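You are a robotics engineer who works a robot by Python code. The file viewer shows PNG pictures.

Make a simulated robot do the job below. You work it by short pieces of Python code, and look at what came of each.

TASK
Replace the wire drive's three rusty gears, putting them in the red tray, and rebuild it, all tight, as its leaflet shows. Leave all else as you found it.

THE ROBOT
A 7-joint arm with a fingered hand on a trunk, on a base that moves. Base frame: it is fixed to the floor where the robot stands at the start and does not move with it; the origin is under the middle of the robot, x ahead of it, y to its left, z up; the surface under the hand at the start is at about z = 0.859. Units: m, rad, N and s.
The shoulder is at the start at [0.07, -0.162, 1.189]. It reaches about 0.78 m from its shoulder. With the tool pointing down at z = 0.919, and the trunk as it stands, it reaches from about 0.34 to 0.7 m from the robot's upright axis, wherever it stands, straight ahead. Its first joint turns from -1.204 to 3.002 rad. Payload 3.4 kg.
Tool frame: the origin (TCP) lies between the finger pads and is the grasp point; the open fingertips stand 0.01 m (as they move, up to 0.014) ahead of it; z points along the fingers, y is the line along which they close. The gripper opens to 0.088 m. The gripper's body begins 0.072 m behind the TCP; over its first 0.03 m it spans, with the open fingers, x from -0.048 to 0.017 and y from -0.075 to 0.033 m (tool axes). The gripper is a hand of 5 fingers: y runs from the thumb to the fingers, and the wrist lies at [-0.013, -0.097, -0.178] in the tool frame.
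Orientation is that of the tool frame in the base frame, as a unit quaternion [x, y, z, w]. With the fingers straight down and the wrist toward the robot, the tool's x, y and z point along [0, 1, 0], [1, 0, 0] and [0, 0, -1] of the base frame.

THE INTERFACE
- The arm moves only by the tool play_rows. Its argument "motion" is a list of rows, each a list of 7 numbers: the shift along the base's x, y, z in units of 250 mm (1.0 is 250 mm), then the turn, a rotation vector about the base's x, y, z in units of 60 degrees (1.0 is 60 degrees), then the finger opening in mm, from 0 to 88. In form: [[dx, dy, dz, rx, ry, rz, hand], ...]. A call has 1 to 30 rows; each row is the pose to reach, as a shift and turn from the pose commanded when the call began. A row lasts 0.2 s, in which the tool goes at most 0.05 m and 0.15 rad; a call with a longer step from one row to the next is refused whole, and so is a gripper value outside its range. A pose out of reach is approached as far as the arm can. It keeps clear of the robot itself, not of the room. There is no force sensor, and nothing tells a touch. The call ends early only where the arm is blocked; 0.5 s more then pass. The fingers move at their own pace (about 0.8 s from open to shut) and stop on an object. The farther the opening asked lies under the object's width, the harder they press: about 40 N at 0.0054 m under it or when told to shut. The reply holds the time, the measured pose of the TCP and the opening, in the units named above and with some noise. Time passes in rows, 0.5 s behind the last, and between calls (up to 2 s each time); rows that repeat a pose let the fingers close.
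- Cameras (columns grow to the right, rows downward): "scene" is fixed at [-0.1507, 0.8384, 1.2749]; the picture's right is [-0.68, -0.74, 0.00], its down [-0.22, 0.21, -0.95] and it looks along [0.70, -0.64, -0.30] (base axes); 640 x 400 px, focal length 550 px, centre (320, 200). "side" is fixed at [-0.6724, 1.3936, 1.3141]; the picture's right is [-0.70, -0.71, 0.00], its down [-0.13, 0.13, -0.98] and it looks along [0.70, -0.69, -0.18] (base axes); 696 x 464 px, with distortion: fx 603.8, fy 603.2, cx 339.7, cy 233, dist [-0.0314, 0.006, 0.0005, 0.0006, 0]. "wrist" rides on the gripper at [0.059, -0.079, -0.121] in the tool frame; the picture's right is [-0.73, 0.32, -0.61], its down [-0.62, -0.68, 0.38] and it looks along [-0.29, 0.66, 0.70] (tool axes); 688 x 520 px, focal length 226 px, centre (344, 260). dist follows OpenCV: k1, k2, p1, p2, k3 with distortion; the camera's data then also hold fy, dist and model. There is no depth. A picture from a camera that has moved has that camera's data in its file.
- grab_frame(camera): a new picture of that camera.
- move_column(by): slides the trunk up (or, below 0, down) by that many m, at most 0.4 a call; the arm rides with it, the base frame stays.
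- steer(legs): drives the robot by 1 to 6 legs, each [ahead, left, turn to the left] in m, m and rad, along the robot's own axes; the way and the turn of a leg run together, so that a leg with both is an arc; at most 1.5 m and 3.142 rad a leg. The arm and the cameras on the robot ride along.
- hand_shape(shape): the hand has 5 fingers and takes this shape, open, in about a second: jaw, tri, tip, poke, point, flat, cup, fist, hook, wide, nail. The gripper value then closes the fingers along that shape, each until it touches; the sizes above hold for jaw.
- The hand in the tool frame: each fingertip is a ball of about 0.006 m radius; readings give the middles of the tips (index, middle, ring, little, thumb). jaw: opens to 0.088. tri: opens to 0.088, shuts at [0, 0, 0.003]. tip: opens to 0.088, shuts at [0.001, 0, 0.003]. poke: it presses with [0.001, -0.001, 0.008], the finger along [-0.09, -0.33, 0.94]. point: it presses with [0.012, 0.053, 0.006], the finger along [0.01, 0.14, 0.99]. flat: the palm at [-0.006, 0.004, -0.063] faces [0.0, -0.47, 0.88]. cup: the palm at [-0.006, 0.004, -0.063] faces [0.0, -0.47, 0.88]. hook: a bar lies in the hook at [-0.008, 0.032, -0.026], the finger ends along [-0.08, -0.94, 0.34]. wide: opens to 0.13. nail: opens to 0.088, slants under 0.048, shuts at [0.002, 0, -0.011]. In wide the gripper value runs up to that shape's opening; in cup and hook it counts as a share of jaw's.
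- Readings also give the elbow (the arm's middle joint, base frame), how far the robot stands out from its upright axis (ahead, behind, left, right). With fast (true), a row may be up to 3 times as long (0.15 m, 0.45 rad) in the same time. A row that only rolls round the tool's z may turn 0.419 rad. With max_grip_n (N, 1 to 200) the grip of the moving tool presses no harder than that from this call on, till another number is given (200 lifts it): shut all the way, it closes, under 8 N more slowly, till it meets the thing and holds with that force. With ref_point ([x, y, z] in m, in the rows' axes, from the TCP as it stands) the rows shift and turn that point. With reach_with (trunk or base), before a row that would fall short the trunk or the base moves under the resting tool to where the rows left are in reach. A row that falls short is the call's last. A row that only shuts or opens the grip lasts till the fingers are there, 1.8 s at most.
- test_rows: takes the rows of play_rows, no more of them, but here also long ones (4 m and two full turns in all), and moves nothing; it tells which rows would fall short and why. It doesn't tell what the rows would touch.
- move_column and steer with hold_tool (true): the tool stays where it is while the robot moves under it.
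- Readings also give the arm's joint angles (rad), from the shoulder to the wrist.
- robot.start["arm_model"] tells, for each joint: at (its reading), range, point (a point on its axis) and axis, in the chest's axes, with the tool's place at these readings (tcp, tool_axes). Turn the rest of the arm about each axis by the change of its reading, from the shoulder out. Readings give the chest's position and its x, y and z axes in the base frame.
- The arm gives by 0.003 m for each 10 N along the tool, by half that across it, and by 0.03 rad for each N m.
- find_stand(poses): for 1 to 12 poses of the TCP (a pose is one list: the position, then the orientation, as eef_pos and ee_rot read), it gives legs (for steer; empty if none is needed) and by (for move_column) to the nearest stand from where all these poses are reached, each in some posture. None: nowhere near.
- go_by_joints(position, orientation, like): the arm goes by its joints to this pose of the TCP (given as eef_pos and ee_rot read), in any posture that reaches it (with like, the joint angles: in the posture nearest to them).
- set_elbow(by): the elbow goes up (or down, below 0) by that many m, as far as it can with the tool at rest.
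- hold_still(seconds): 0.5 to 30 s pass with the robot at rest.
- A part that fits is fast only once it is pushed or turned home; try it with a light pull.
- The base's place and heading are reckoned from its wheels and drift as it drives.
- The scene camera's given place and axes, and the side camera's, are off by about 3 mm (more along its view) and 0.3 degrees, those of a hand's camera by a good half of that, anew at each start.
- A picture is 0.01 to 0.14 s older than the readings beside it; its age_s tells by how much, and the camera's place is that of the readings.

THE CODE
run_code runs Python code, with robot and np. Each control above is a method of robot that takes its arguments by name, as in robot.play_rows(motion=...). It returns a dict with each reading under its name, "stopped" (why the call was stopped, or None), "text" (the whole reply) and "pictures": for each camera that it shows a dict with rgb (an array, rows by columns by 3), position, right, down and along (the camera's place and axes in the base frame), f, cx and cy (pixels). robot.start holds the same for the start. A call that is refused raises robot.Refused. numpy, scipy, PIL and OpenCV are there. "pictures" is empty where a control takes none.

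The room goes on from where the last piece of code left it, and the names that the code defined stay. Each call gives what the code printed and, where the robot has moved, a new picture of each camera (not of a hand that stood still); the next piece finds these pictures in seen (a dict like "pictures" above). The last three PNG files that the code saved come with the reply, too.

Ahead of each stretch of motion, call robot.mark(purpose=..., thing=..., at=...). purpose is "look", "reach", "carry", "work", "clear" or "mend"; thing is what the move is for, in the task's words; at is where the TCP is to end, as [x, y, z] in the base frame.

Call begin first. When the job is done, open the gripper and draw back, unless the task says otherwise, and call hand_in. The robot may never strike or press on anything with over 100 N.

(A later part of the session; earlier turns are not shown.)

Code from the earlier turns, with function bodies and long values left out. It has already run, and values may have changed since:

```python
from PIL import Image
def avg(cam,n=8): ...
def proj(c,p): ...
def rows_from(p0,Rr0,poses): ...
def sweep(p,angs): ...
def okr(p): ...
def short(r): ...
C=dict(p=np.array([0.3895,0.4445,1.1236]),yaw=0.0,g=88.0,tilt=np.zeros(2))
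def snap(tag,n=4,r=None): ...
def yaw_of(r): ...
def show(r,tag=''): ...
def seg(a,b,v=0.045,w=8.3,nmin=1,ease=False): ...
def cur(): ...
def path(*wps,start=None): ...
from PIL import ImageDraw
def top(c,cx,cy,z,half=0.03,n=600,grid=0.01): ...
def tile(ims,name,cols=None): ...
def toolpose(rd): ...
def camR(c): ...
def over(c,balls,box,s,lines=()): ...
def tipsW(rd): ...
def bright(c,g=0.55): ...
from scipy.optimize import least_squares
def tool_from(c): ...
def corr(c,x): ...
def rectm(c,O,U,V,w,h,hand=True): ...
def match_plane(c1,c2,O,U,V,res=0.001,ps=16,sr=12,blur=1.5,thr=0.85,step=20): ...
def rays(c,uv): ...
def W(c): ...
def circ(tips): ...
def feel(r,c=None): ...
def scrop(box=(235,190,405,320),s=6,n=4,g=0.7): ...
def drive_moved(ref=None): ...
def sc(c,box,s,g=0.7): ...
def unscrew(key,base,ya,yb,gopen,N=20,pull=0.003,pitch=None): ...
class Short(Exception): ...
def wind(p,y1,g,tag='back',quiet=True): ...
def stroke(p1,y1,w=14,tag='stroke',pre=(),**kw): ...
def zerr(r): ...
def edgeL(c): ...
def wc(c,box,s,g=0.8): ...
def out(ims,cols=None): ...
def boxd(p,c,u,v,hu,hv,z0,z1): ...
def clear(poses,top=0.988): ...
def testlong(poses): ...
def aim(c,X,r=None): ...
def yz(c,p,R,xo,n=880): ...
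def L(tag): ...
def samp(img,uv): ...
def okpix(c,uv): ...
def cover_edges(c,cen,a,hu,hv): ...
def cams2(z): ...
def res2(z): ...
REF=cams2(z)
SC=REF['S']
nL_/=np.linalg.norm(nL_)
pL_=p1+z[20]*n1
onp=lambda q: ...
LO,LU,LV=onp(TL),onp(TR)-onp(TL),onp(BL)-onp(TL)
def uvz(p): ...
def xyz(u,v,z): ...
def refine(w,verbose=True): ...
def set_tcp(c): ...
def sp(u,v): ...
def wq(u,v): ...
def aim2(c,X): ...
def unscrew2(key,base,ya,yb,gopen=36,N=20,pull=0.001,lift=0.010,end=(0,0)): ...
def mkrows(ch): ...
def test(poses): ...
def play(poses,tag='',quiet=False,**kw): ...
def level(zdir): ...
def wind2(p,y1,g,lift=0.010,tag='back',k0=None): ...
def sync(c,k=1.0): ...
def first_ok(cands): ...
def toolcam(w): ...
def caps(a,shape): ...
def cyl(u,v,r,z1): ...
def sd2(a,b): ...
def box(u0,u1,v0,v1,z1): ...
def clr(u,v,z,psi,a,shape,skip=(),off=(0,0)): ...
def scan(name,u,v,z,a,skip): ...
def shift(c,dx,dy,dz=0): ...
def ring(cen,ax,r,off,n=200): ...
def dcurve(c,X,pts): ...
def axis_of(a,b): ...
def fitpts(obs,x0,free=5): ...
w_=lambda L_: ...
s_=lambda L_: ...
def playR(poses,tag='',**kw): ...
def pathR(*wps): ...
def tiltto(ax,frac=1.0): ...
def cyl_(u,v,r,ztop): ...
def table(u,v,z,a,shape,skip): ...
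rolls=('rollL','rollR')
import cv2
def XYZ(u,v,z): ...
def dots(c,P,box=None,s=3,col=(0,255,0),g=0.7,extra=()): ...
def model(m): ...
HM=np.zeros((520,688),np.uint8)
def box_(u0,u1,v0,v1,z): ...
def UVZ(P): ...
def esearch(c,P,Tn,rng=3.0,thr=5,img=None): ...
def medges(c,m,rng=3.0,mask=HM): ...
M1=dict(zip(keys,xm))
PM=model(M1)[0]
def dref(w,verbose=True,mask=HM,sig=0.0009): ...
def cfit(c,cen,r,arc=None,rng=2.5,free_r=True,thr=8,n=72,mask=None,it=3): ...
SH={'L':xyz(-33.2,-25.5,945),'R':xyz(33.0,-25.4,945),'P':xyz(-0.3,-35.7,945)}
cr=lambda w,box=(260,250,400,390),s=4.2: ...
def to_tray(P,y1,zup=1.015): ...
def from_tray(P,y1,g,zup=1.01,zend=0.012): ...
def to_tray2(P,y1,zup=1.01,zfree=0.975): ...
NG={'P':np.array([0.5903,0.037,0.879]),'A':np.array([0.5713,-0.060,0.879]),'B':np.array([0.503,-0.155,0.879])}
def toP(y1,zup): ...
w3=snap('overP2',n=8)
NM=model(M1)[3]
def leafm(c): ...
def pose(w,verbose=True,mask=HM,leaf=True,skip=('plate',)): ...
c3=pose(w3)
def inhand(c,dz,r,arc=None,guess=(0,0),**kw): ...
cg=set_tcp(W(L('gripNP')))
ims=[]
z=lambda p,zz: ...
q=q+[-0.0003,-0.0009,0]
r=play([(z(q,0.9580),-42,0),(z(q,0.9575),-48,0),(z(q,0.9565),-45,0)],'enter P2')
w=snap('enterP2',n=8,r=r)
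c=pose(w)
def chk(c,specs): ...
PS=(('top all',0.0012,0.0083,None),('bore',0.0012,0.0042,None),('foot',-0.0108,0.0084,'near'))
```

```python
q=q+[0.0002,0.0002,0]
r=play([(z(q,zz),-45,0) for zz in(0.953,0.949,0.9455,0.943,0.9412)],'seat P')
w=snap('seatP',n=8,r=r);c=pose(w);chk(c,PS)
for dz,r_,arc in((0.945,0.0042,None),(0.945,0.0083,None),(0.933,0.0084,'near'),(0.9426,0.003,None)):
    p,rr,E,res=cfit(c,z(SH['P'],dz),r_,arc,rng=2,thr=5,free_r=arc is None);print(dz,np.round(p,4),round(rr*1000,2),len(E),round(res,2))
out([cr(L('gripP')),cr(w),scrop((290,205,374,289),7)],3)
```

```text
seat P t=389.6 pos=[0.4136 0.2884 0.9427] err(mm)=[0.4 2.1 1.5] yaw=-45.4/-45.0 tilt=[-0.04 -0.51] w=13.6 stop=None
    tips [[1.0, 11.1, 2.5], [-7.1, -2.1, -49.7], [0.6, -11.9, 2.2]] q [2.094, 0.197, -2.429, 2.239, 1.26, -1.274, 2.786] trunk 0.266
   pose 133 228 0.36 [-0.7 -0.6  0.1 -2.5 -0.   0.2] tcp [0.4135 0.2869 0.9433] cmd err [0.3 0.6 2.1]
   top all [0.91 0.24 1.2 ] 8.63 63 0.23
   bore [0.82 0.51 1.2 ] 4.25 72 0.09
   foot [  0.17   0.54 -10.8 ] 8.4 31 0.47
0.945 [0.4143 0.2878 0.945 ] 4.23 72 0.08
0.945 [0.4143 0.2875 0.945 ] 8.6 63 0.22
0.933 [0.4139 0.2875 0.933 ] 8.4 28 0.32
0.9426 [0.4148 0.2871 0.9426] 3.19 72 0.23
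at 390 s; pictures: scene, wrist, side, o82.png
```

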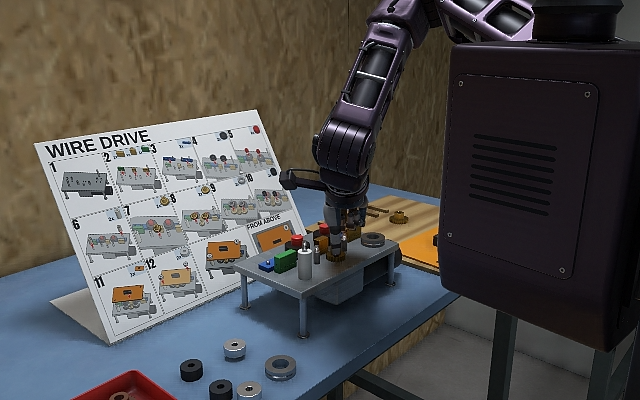

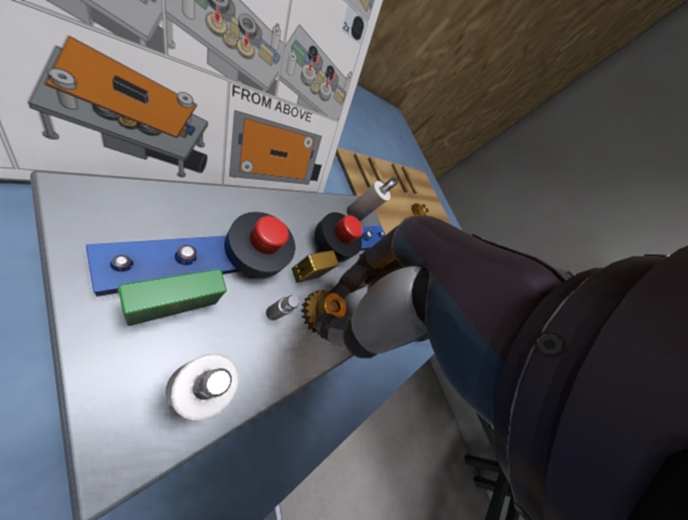

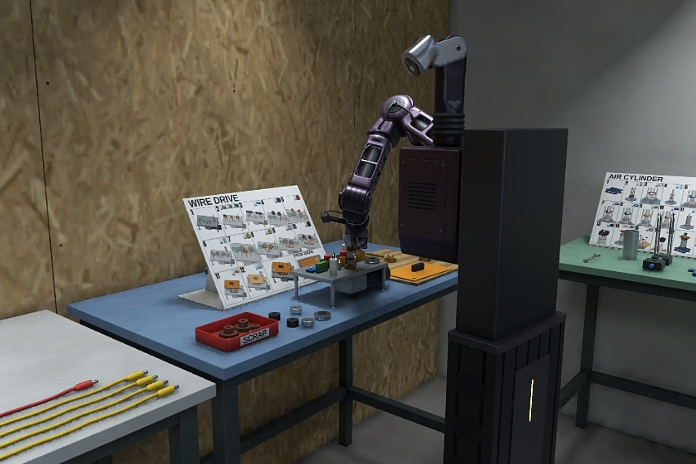

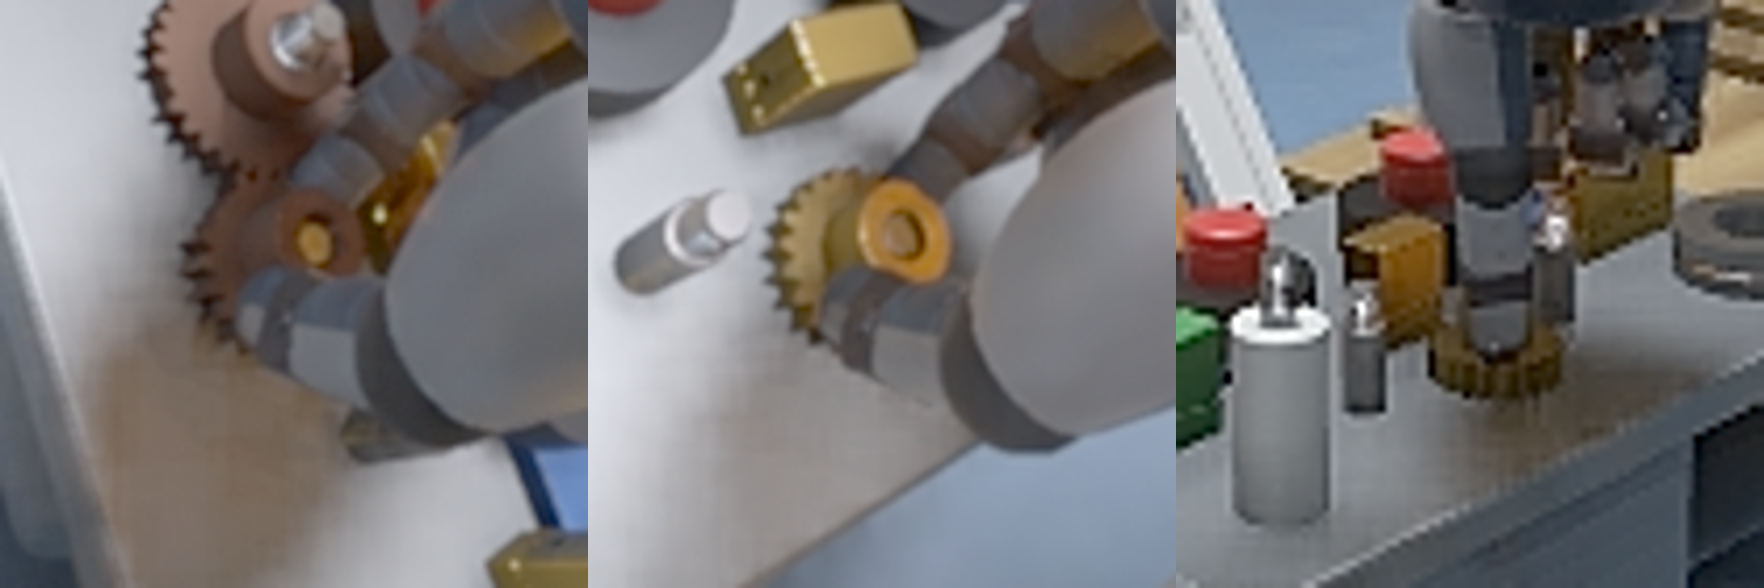

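```python
p0=z(q,0.9435);P=NG['A']+[0,0,-0.001]
def toB(P,y1,g0,g1,zup=1.005):
    y0=C['yaw']
    return path((p0+[0,0,0.010],y0,g0),(p0+[0,0,0.03],y0,g0),([p0[0]+0.008,p0[1]-0.025,zup-0.005],y0+(y1-y0)*0.1,g1),([0.47+(P[0]-0.57)*0.3,0.15,zup],y0+(y1-y0)*0.5,g1),(P+[-0.02,0.04,0.085],y1,g1),(P+[-0.003,0.006,0.045],y1,g1),(P+[0,0,0.026],y1,g1),(P+[0,0,0.016],y1,g1),start=(p0,y0,g0))
ps=first_ok([toB(P,-76,22,32)])
robot.mark(purpose='clear',thing='new pinion',at=(p0+[0,0,0.03]).tolist())
play([(p0,-45,22)],'open',quiet=True)
robot.mark(purpose='reach',thing='new gear for the left shaft',at=P.tolist())
r=play(ps,'above A')
w=snap('aboveA',n=8,r=r);c=set_tcp(W(w));print(c['tcp'])
LS=(('top all',0.879,0.0103,None),('bore',0.879,0.0053,None),('foot',0.867,0.0104,'near'))
def chkw(c,P,specs):
    for nm,zz,r_,arc in specs:
        p,rr,E,res=cfit(c,z(P,zz),r_,arc,rng=3,thr=4,free_r=arc is None);print('  ',nm,np.round(p,4),'rel',np.round((p-c['tcp'])*1000,2),round(rr*1000,2),len(E),round(res,2))
chkw(c,P,LS)
out([top(bright(c,0.7),*P[:2],0.879,0.03,800),top(bright(c,0.7),*P[:2],0.867,0.03,800)],2)
```

```text
path 0 15 {'drive': 0.055, 'tray': 0.437, 'leaf': 0.114}
above A t=393.8 pos=[ 0.5709 -0.059   0.896 ] err(mm)=[-0.4  1.   2. ] yaw=-76.4/-76.0 tilt=[-0.2  -0.25] w=31.1 stop=None
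    tips [[0.0, 22.3, 3.9], [-6.7, -2.7, -39.4], [0.1, -23.2, 2.0]] q [1.648, 0.813, -2.196, 1.119, 1.185, -1.175, 1.854] trunk 0.266
[ 0.5709 -0.0604  0.8953]
   top all [ 0.5707 -0.059   0.879 ] rel [ -0.26   1.39 -16.3 ] 10.27 69 0.13
   bore [ 0.5706 -0.0591  0.879 ] rel [ -0.36   1.33 -16.3 ] 5.45 68 0.19
   foot [ 0.571  -0.0592  0.867 ] rel [  0.05   1.25 -28.3 ] 10.4 35 0.13
at 394 s; pictures: scene, wrist, side, o83.png
```

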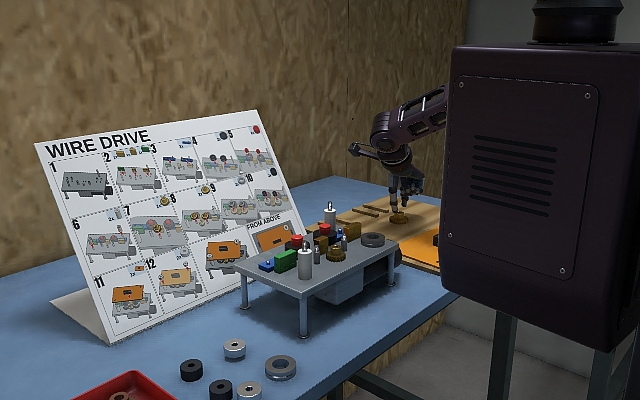

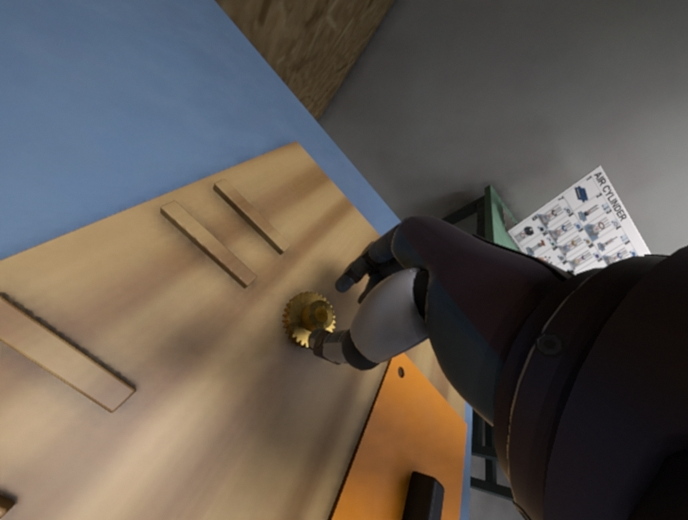

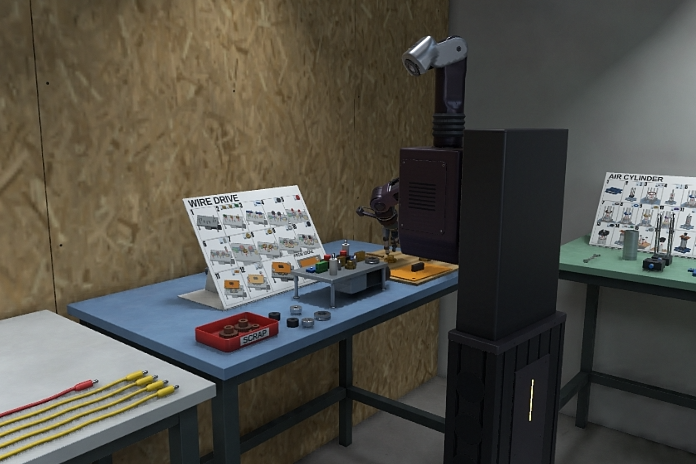

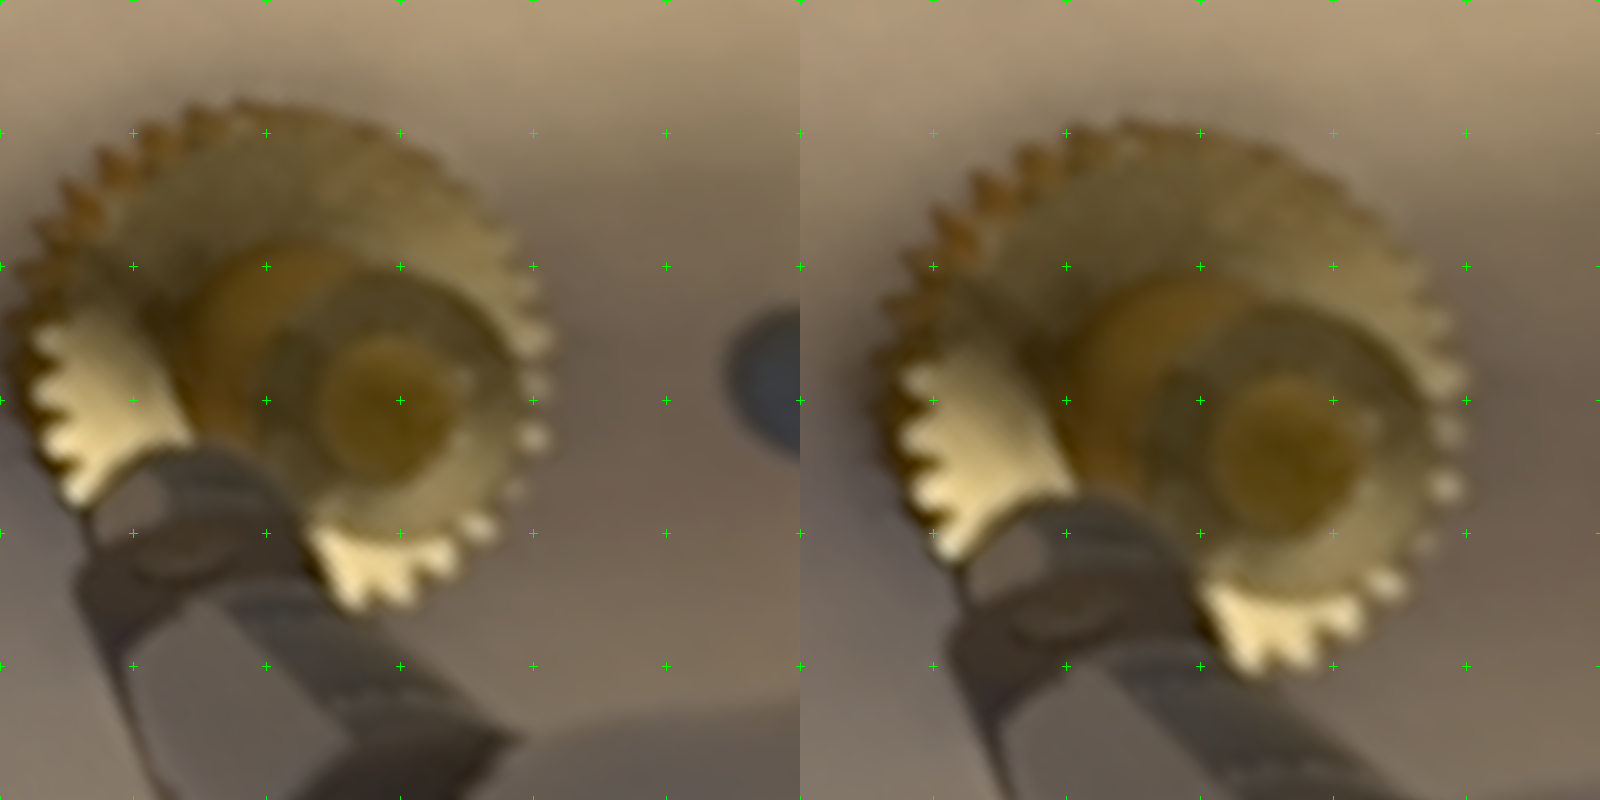

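```python
g=z(C['p']+[-0.0002,0.0014,0],0.8775)
r=play([(g+[0,0,0.007],-76,29),(g,-76,29),(g,-76,0)],'grip A',max_grip_n=8)
w=snap('gripA',n=8,r=r);c=set_tcp(W(w));print(c['tcp'])
tgt=z(SH['L']+[-0.0003,-0.0003,0],0.9775)
def carry_in(g,tgt,y,zup=1.008):
    return path((g+[0,0,0.006],y,0),(g+[0,0,0.025],y,0),(g+[-0.008,0.015,0.065],y,0),([g[0]-0.05,0.07,0.985],y,0),([0.44,tgt[1]-0.07,zup],y,0),(tgt+[0.003,-0.015,0.022],y,0),(tgt+[0,-0.001,0.010],y,0),(tgt+[0,0,0.003],y,0),(tgt,y,0))
if 0.015<r['width']<0.023:
    robot.mark(purpose='carry',thing='new gear for the left shaft',at=z(SH['L'],0.944).tolist())
    ps=carry_in(g,tgt,-76);t=test(ps);print(len(ps),t,clear(ps[:-4]))
    if not t:
        r=play(ps,'over shaft L');w2=snap('overL',n=12,r=r);c2=pose(w2)
        out([cr(w),cr(w2),scrop((280,205,364,289),7)],3)
else: out([cr(w)])
```

```text
grip A t=396.1 pos=[ 0.5709 -0.0564  0.878 ] err(mm)=[-0.2  2.2  0.5] yaw=-76.3/-76.0 tilt=[-0.09 -0.24] w=15.4 stop=None
    tips [[0.2, 12.4, 2.9], [-7.6, -3.3, -44.9], [0.3, -15.2, 2.0]] q [1.602, 0.798, -2.19, 1.094, 1.175, -1.147, 1.874] trunk 0.266
[ 0.5699 -0.0577  0.8782]
16 None {'drive': 0.033, 'tray': 0.316, 'leaf': 0.101}
over shaft L t=400.4 pos=[0.4213 0.3208 0.9777] err(mm)=[ 0.5 -0.2  0.2] yaw=-76.3/-76.0 tilt=[-0.09 -0.24] w=15.3 stop=None
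    tips [[0.2, 13.7, 4.1], [-7.2, -2.0, -49.9], [0.8, -13.7, 2.0]] q [2.166, 0.012, -2.374, 1.941, 1.834, -1.333, 2.901] trunk 0.266
   pose 122 285 0.27 [ 0.1 -0.   0.6 -0.   1.9  1.5] tcp [0.4212 0.3205 0.9777] cmd err [ 0.4 -0.4  0.2]
at 400 s; pictures: scene, wrist, side, o84.png
```

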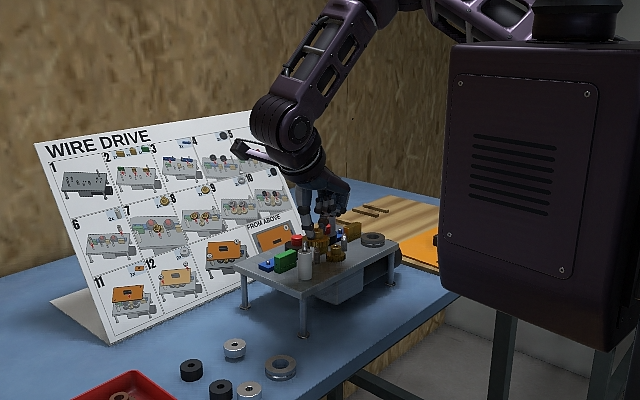

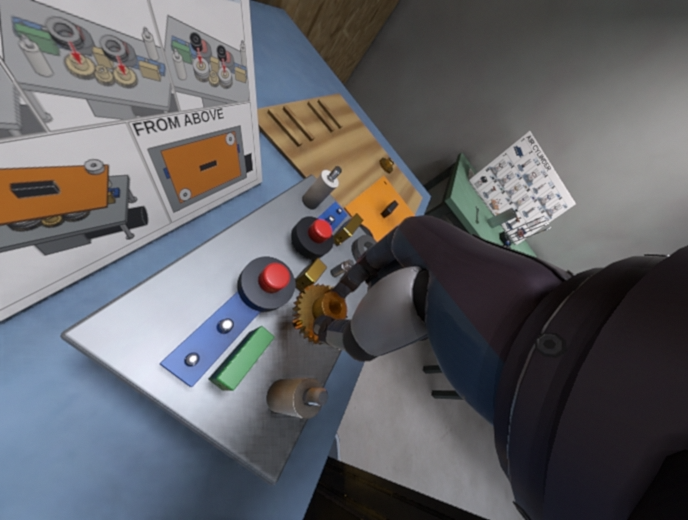

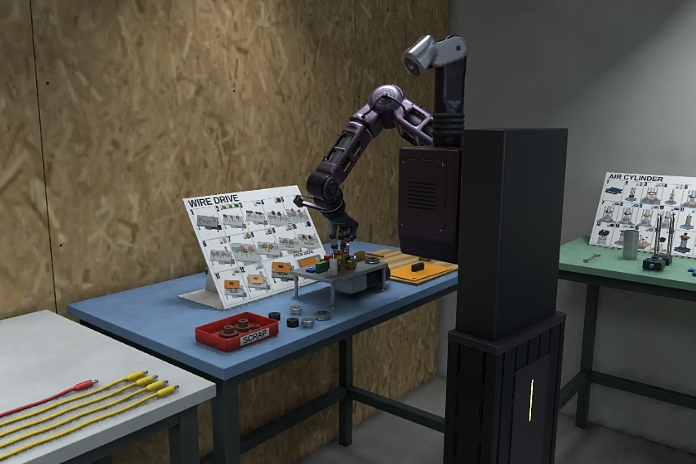

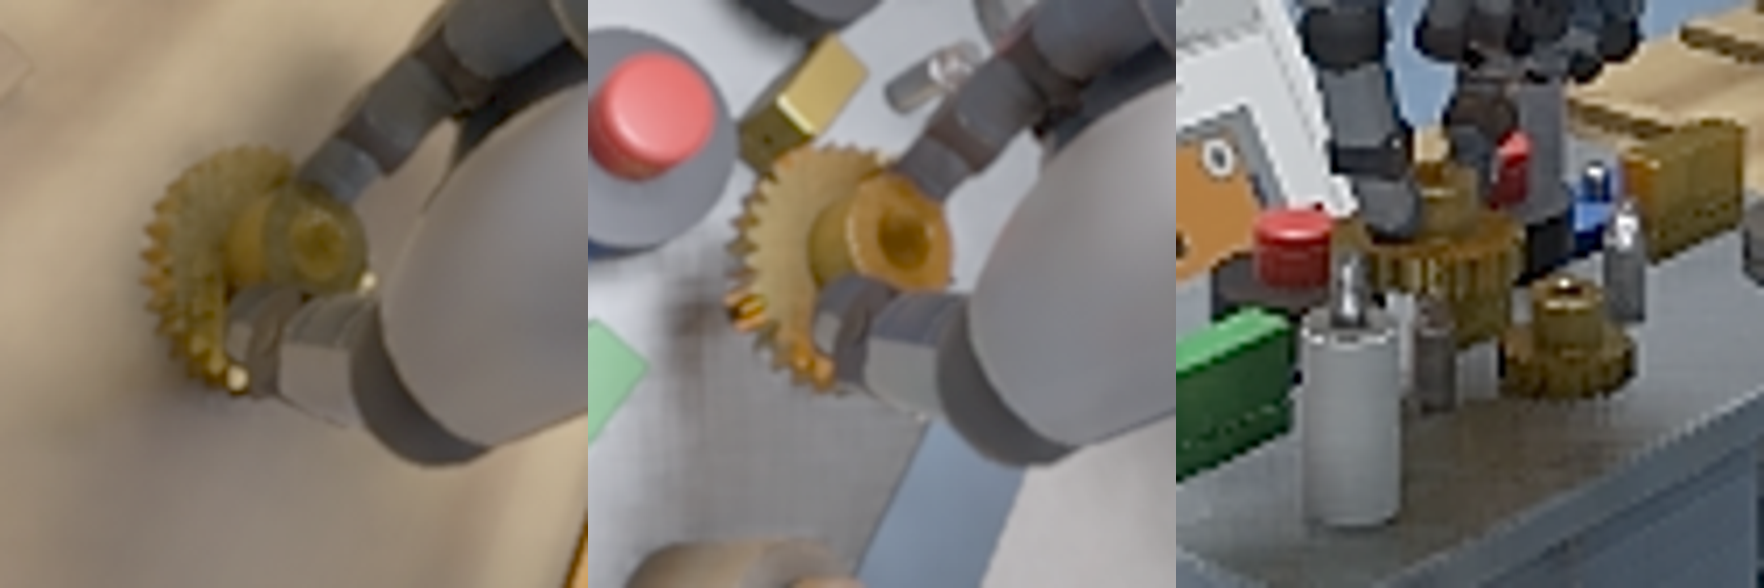

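```python
AS=(('top all',0.001,0.0103,None),('bore',0.001,0.0053,None),('foot',-0.011,0.0104,'near'))
cgA=set_tcp(W(L('gripA')));chk(cgA,AS);chk(c2,AS)
def polar(c,cen,r0,r1,nr=60,na=1440,g=0.7):
    a=np.arange(na)/na*2*np.pi;rr=np.linspace(r1,r0,nr)
    P=cen+rr[:,None,None]*np.stack([np.cos(a),np.sin(a),0*a],-1)[None]
    U=proj(c,P.reshape(-1,3)).reshape(nr,na,2)-0.5
    return cv2.remap(bright(c,g)['rgb'],U[...,0].astype(np.float32),U[...,1].astype(np.float32),cv2.INTER_CUBIC)
def polim(c,cen,r0,r1):
    im=Image.fromarray(polar(c,cen,r0,r1,nr=130));d=ImageDraw.Draw(im)
    for k in range(0,360,10): d.line([k*4,0,k*4,6],fill=(0,255,0));d.text((k*4+2,5),str(k),fill=(255,255,0))
    return im
cs=pose(L('seatP'),False);cn=set_tcp(W(L('aboveNP2')));cA=set_tcp(W(L('aboveA')))
gc=c2['tcp']+[0.0006,0.0006,0]
out([polim(cs,np.array([0.4141,0.2875,0.9253]),0.009,0.019),polim(cs,np.array([0.4141,0.2875,0.933]),0.009,0.019),polim(cn,np.array([0.5894,0.0367,0.859]),0.009,0.019),
     polim(cA,np.array([0.5707,-0.0591,0.859]),0.014,0.024),polim(cA,np.array([0.5707,-0.0591,0.867]),0.014,0.024),polim(c2,gc-[0,0,0.019],0.014,0.024),polim(c2,gc-[0,0,0.011],0.014,0.024)],1)
```

```text
top all [0.1  0.72 1.  ] 10.15 59 0.23
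   bore [-0.25  0.63  1.  ] 5.63 62 0.15
   foot [  0.61   0.77 -11.  ] 10.4 21 0.37
   top all [0.97 0.58 1.  ] 10.18 60 0.15
   bore [0.64 0.47 1.  ] 4.97 64 0.2
   foot [  0.69   0.77 -11.  ] 10.4 31 0.08
at 400 s; pictures: o85.png
```

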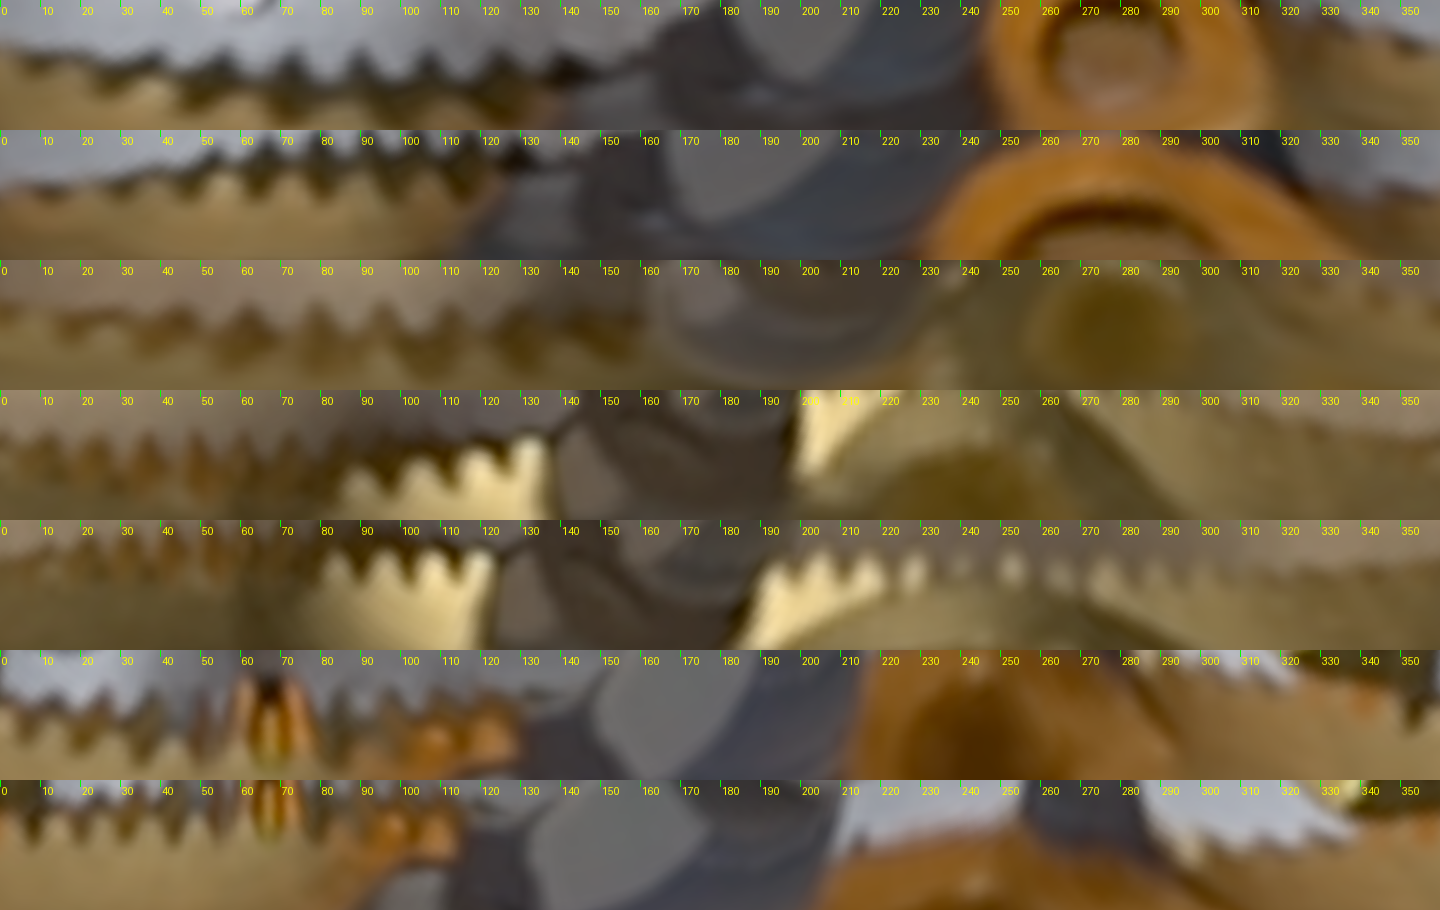

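```python
for psi in(-85,-80,-76,-73): print(psi,[clr(-33.2,-25.5,943.5,psi,a,'tip',rolls+('hubR','hubL','shL')) for a in(14,17)])
robot.mark(purpose='work',thing='new gear for the left shaft',at=z(SH['L'],0.944).tolist())
q=C['p']+[-0.0009,0.0000,0]
r=play([(z(q,0.975),-76,0),(z(q,0.971),-77,0),(z(q,0.967),-79,0),(z(q,0.964),-76,0),(z(q,0.961),-73,0),(z(q,0.959),-73,0)],'enter L')
w=snap('enterL',n=8,r=r);c=pose(w);chk(c,AS)
out([cr(w2),cr(w),scrop((280,205,364,289),7)],3)
```

```text
-85 [(1.5, 'pin'), (0.5, 'pin')]
-80 [(3.1, 'pin'), (2.3, 'pin')]
-76 [(2.8, 'gC'), (2.6, 'gC')]
-73 [(1.5, 'gC'), (1.2, 'gC')]
enter L t=401.9 pos=[0.4194 0.3216 0.9623] err(mm)=[-0.5  0.6  3.3] yaw=-73.4/-73.0 tilt=[-0.19 -0.26] w=16.0 stop=None
    tips [[-0.7, 12.8, 3.2], [-7.2, -2.0, -49.9], [0.8, -14.5, 2.6]] q [2.135, 0.0, -2.389, 1.957, 1.775, -1.304, 2.911] trunk 0.266
   pose 107 269 0.3 [ 0.6 -0.6  0.   0.3  1.5  2. ] tcp [0.4196 0.3211 0.9628] cmd err [-0.3  0.1  3.8]
   top all [0.31 0.26 1.  ] 10.37 60 0.15
   bore [0.05 0.22 1.  ] 5.15 72 0.18
   foot [  0.26   0.44 -11.  ] 10.4 30 0.09
at 402 s; pictures: scene, wrist, side, o86.png
```

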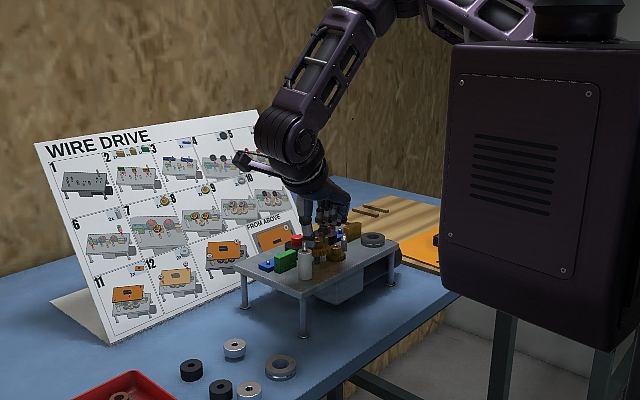

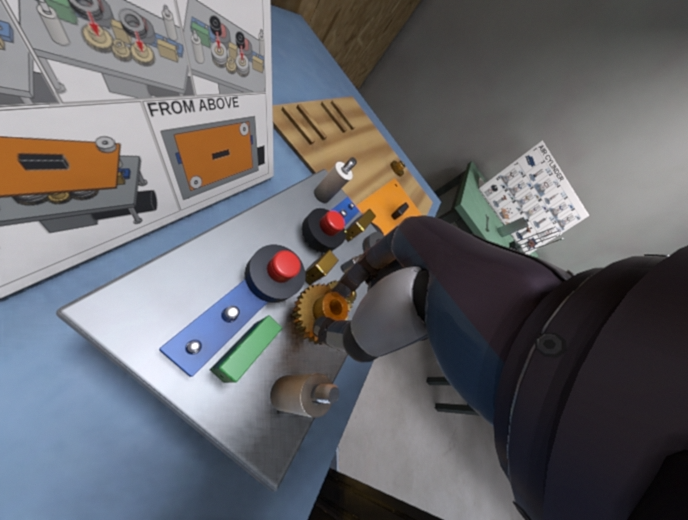

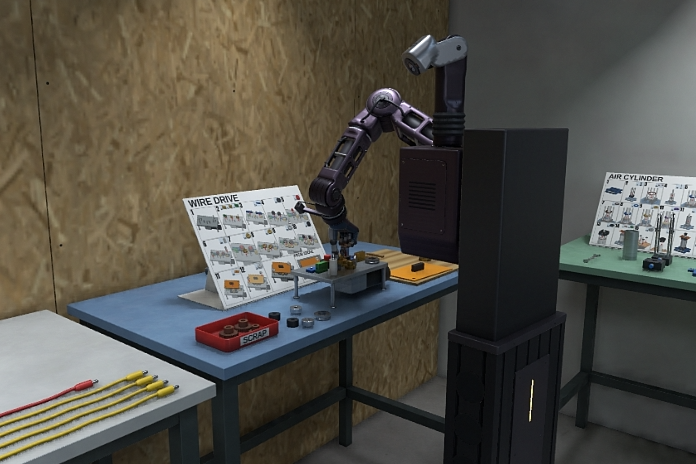

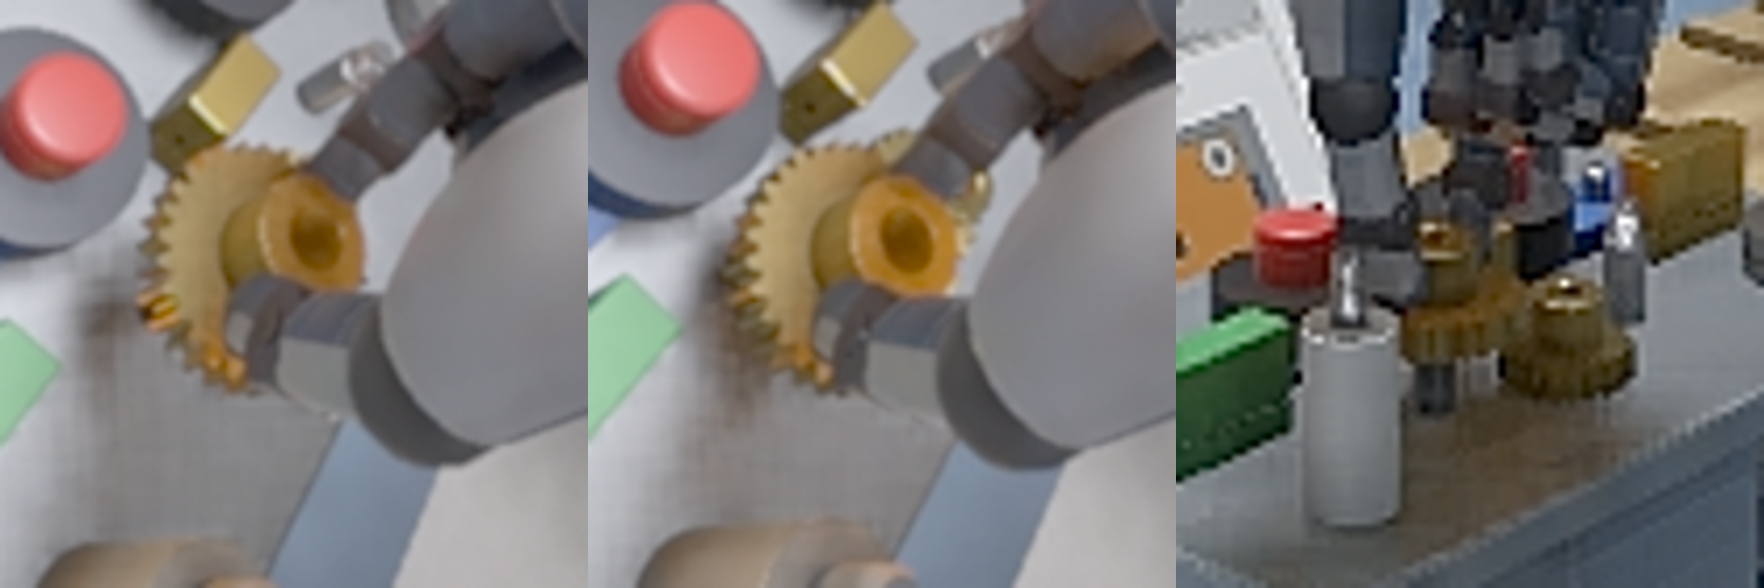

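```python
q=q+[0.0010,-0.0003,0]
r=play([(z(q,0.9625),-75,0),(z(q,0.962),-79,0),(z(q,0.9605),-76,0),(z(q,0.959),-73,0)],'enter L2')
w=snap('enterL2',n=8,r=r);c=pose(w);chk(c,AS)
out([cr(L('enterL')),cr(w),scrop((280,205,364,289),7)],3)
```

```text
enter L2 t=403.1 pos=[0.4195 0.3214 0.9622] err(mm)=[-1.4  0.7  3.2] yaw=-73.3/-73.0 tilt=[-0.45 -0.07] w=16.6 stop=None
    tips [[-0.7, 12.8, 3.2], [-7.2, -2.0, -49.9], [0.8, -14.5, 2.6]] q [2.142, -0.01, -2.402, 1.957, 1.778, -1.292, 2.913] trunk 0.266
   pose 109 272 0.31 [ 0.6 -0.6  0.4 -1.7  2.   3.8] tcp [0.4199 0.321  0.9626] cmd err [-1.   0.3  3.6]
   top all [0.54 0.27 1.  ] 10.34 67 0.34
   bore [0.13 0.36 1.  ] 5.2 68 0.15
   foot [  0.26   0.68 -11.  ] 10.4 29 0.06
at 403 s; pictures: scene, wrist, side, o87.png
```

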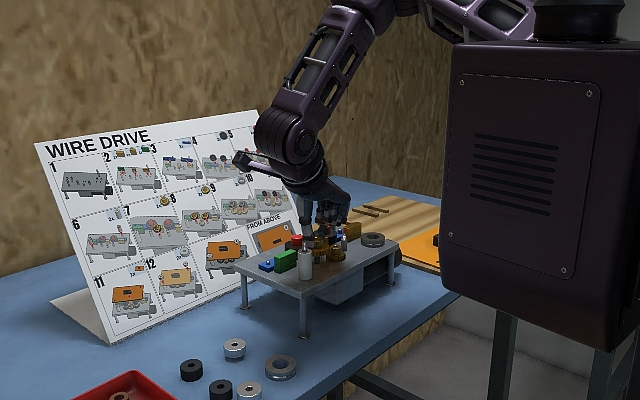

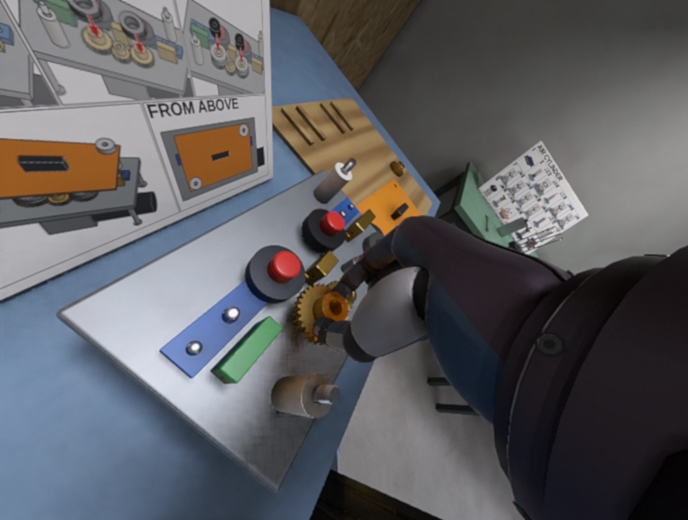

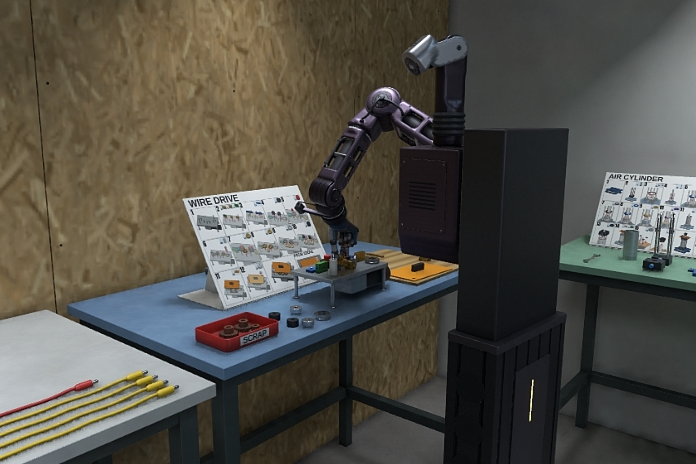

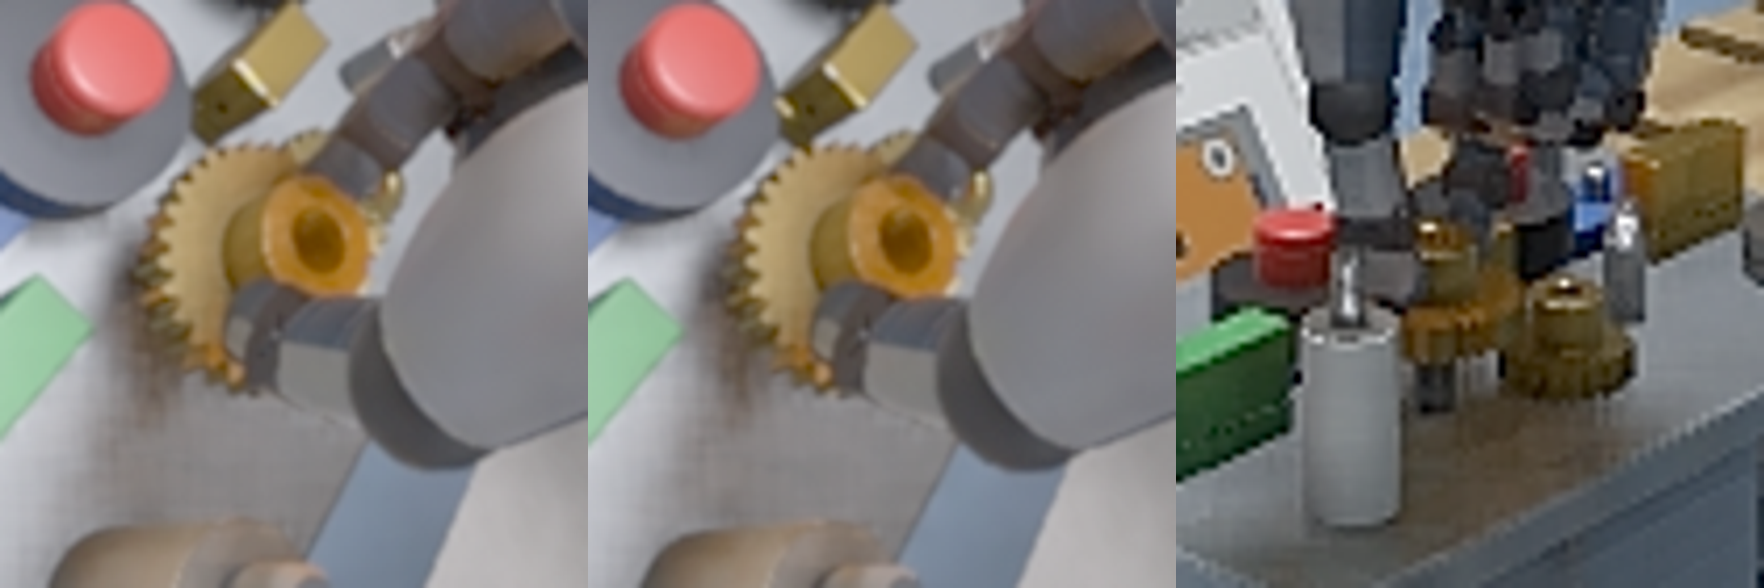

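```python
ax=np.array([0,0,1.]);gcn=c['tcp']+[0.0004,0.0008,0]
t1=top(bright(c,0.7),*SH['L'][:2],0.945,0.03,880);d=ImageDraw.Draw(t1);k=880/0.06
for (cx_,cy_,r_,col) in((*SH['L'][:2],0.0213,(255,0,255)),(*SH['L'][:2],0.005,(255,0,255)),(*xyz(M1['pLu'],M1['pLv'],0)[:2],0.0198,(0,255,255))):
    u=440-(cy_-SH['L'][1])*k;v=440-(cx_-SH['L'][0])*k;d.ellipse([u-r_*k,v-r_*k,u+r_*k,v+r_*k],outline=col)
scn=bright(dict(SC,rgb=avg('scene',16)['rgb']),0.6)
rings=[ring(z(SH['L'],zz),ax,r_,0,60) for zz,r_ in((0.925,0.005),(0.945,0.0213),(0.953,0.0213),(0.965,0.0104))]+[ring(z(SH['P'],zz),ax,r_,0,60) for zz,r_ in((0.925,0.0155),(0.945,0.0083))]
out([t1,dots(scn,np.vstack(rings),(298,225,348,275),17.6,g=1)],2)
for t in('overP2','enterP','enterP2','seatP'):
    cc=pose(L(t),False)
    for zz,r_,arc in((0.9545,0.0035,None),(0.925,0.005,'near')):
        p,rr,E,res=cfit(cc,z(SH['L'],zz),r_,arc,rng=2,free_r=arc is None);print(t,zz,np.round(p,4),round(rr*1000,2),len(E),round(res,2))
cc=pose(L('seatP'),False)
rings=[ring(z(SH['L'],zz),ax,r_,0,40) for zz,r_ in((0.925,0.005),(0.945,0.005),(0.9545,0.004))]
out([dots(cc,np.vstack(rings),(260,285,310,335),16),dots(cc,None,(260,285,310,335),16)],2)
```

```text
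overP2 0.9545 [0.421  0.3217 0.9545] 2.93 72 0.12
overP2 0.925 [0.4212 0.3207 0.925 ] 5.0 39 0.2
enterP 0.9545 [0.421  0.3217 0.9545] 2.95 72 0.16
enterP 0.925 [0.4211 0.3208 0.925 ] 5.0 40 0.17
enterP2 0.9545 [0.4209 0.3218 0.9545] 2.92 72 0.11
enterP2 0.925 [0.4211 0.3208 0.925 ] 5.0 40 0.16
seatP 0.9545 [0.421  0.3216 0.9545] 2.89 68 0.14
seatP 0.925 [0.4212 0.3207 0.925 ] 5.0 40 0.2
at 403 s; pictures: o88.png, o89.png
```

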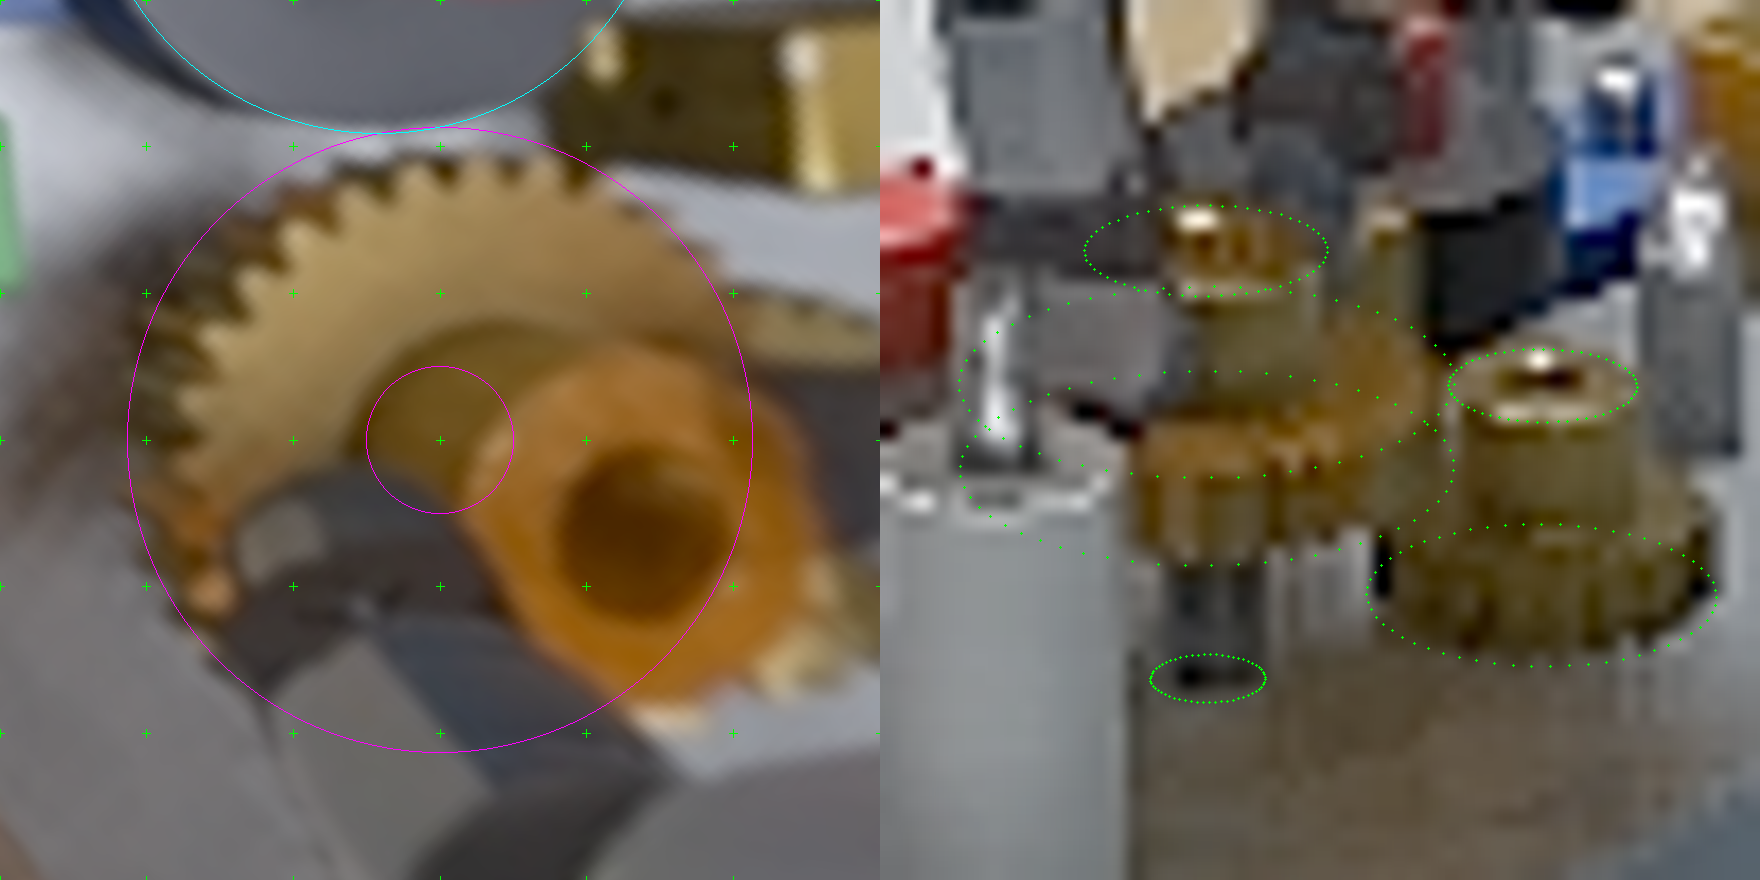

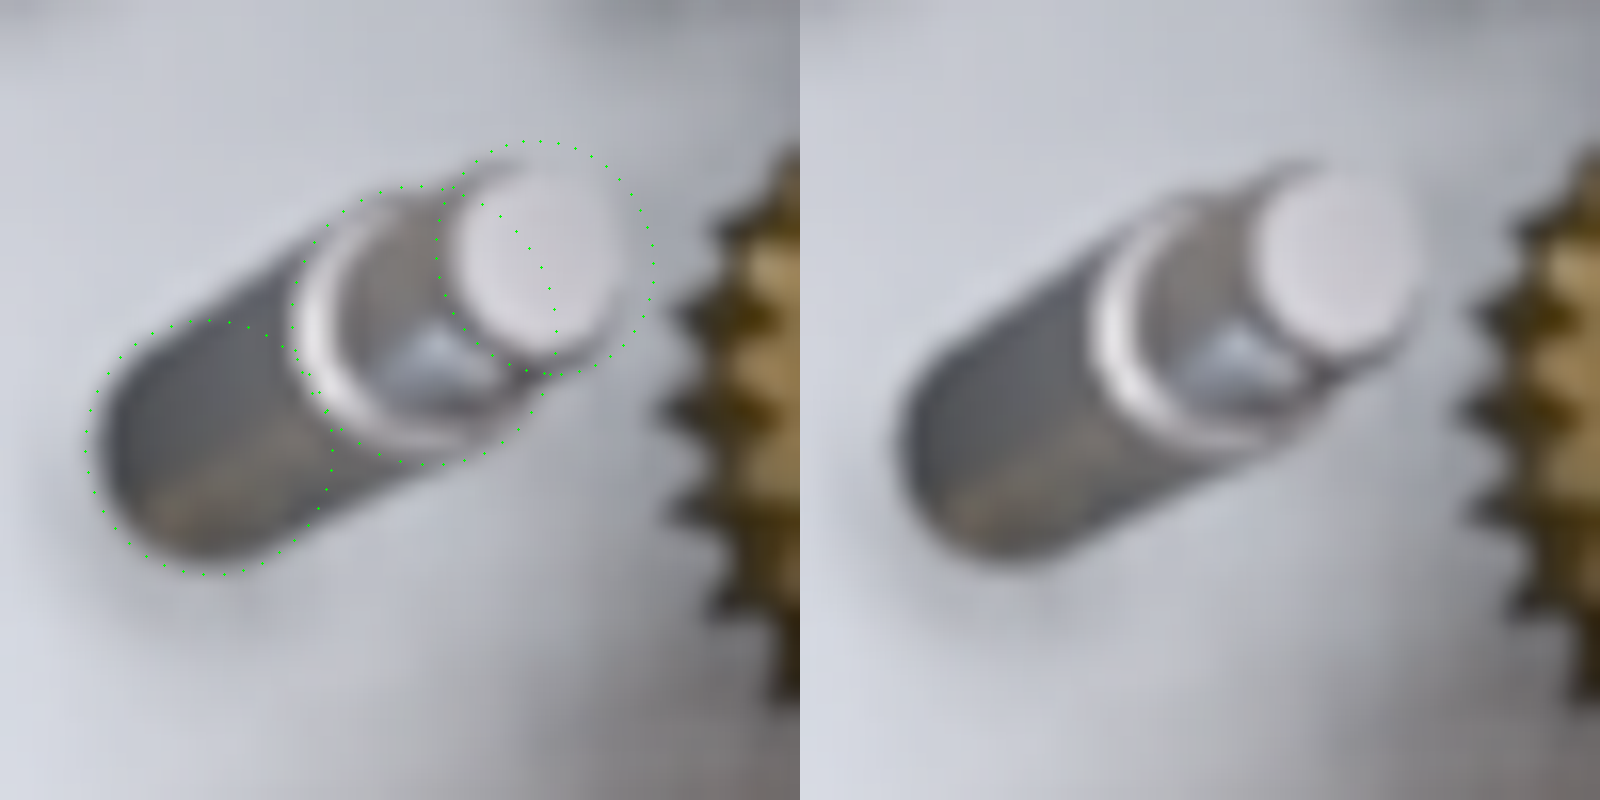

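```python
r=play([(z(q,0.9645),-73,0)],'ease L')
w=snap('easeL',n=8,r=r);c=pose(w);chk(c,AS)
```

```text
ease L t=403.7 pos=[0.422  0.3206 0.9653] err(mm)=[ 1.1 -0.1  0.8] yaw=-73.3/-73.0 tilt=[-0.19 -0.26] w=16.4 stop=None
    tips [[-0.7, 12.8, 3.2], [-7.2, -2.0, -49.9], [-0.2, -14.7, 1.9]] q [2.149, -0.005, -2.398, 1.962, 1.782, -1.293, 2.906] trunk 0.266
   pose 111 258 0.31 [-0.5 -0.2 -0.6  0.2 -0.2  3.4] tcp [0.4206 0.3206 0.9646] cmd err [-0.3 -0.1  0.1]
   top all [0.36 1.13 1.  ] 10.25 62 0.18
   bore [0.06 1.03 1.  ] 5.11 72 0.16
   foot [  0.29   1.15 -11.  ] 10.4 29 0.07
at 404 s; pictures: scene, wrist, side
```

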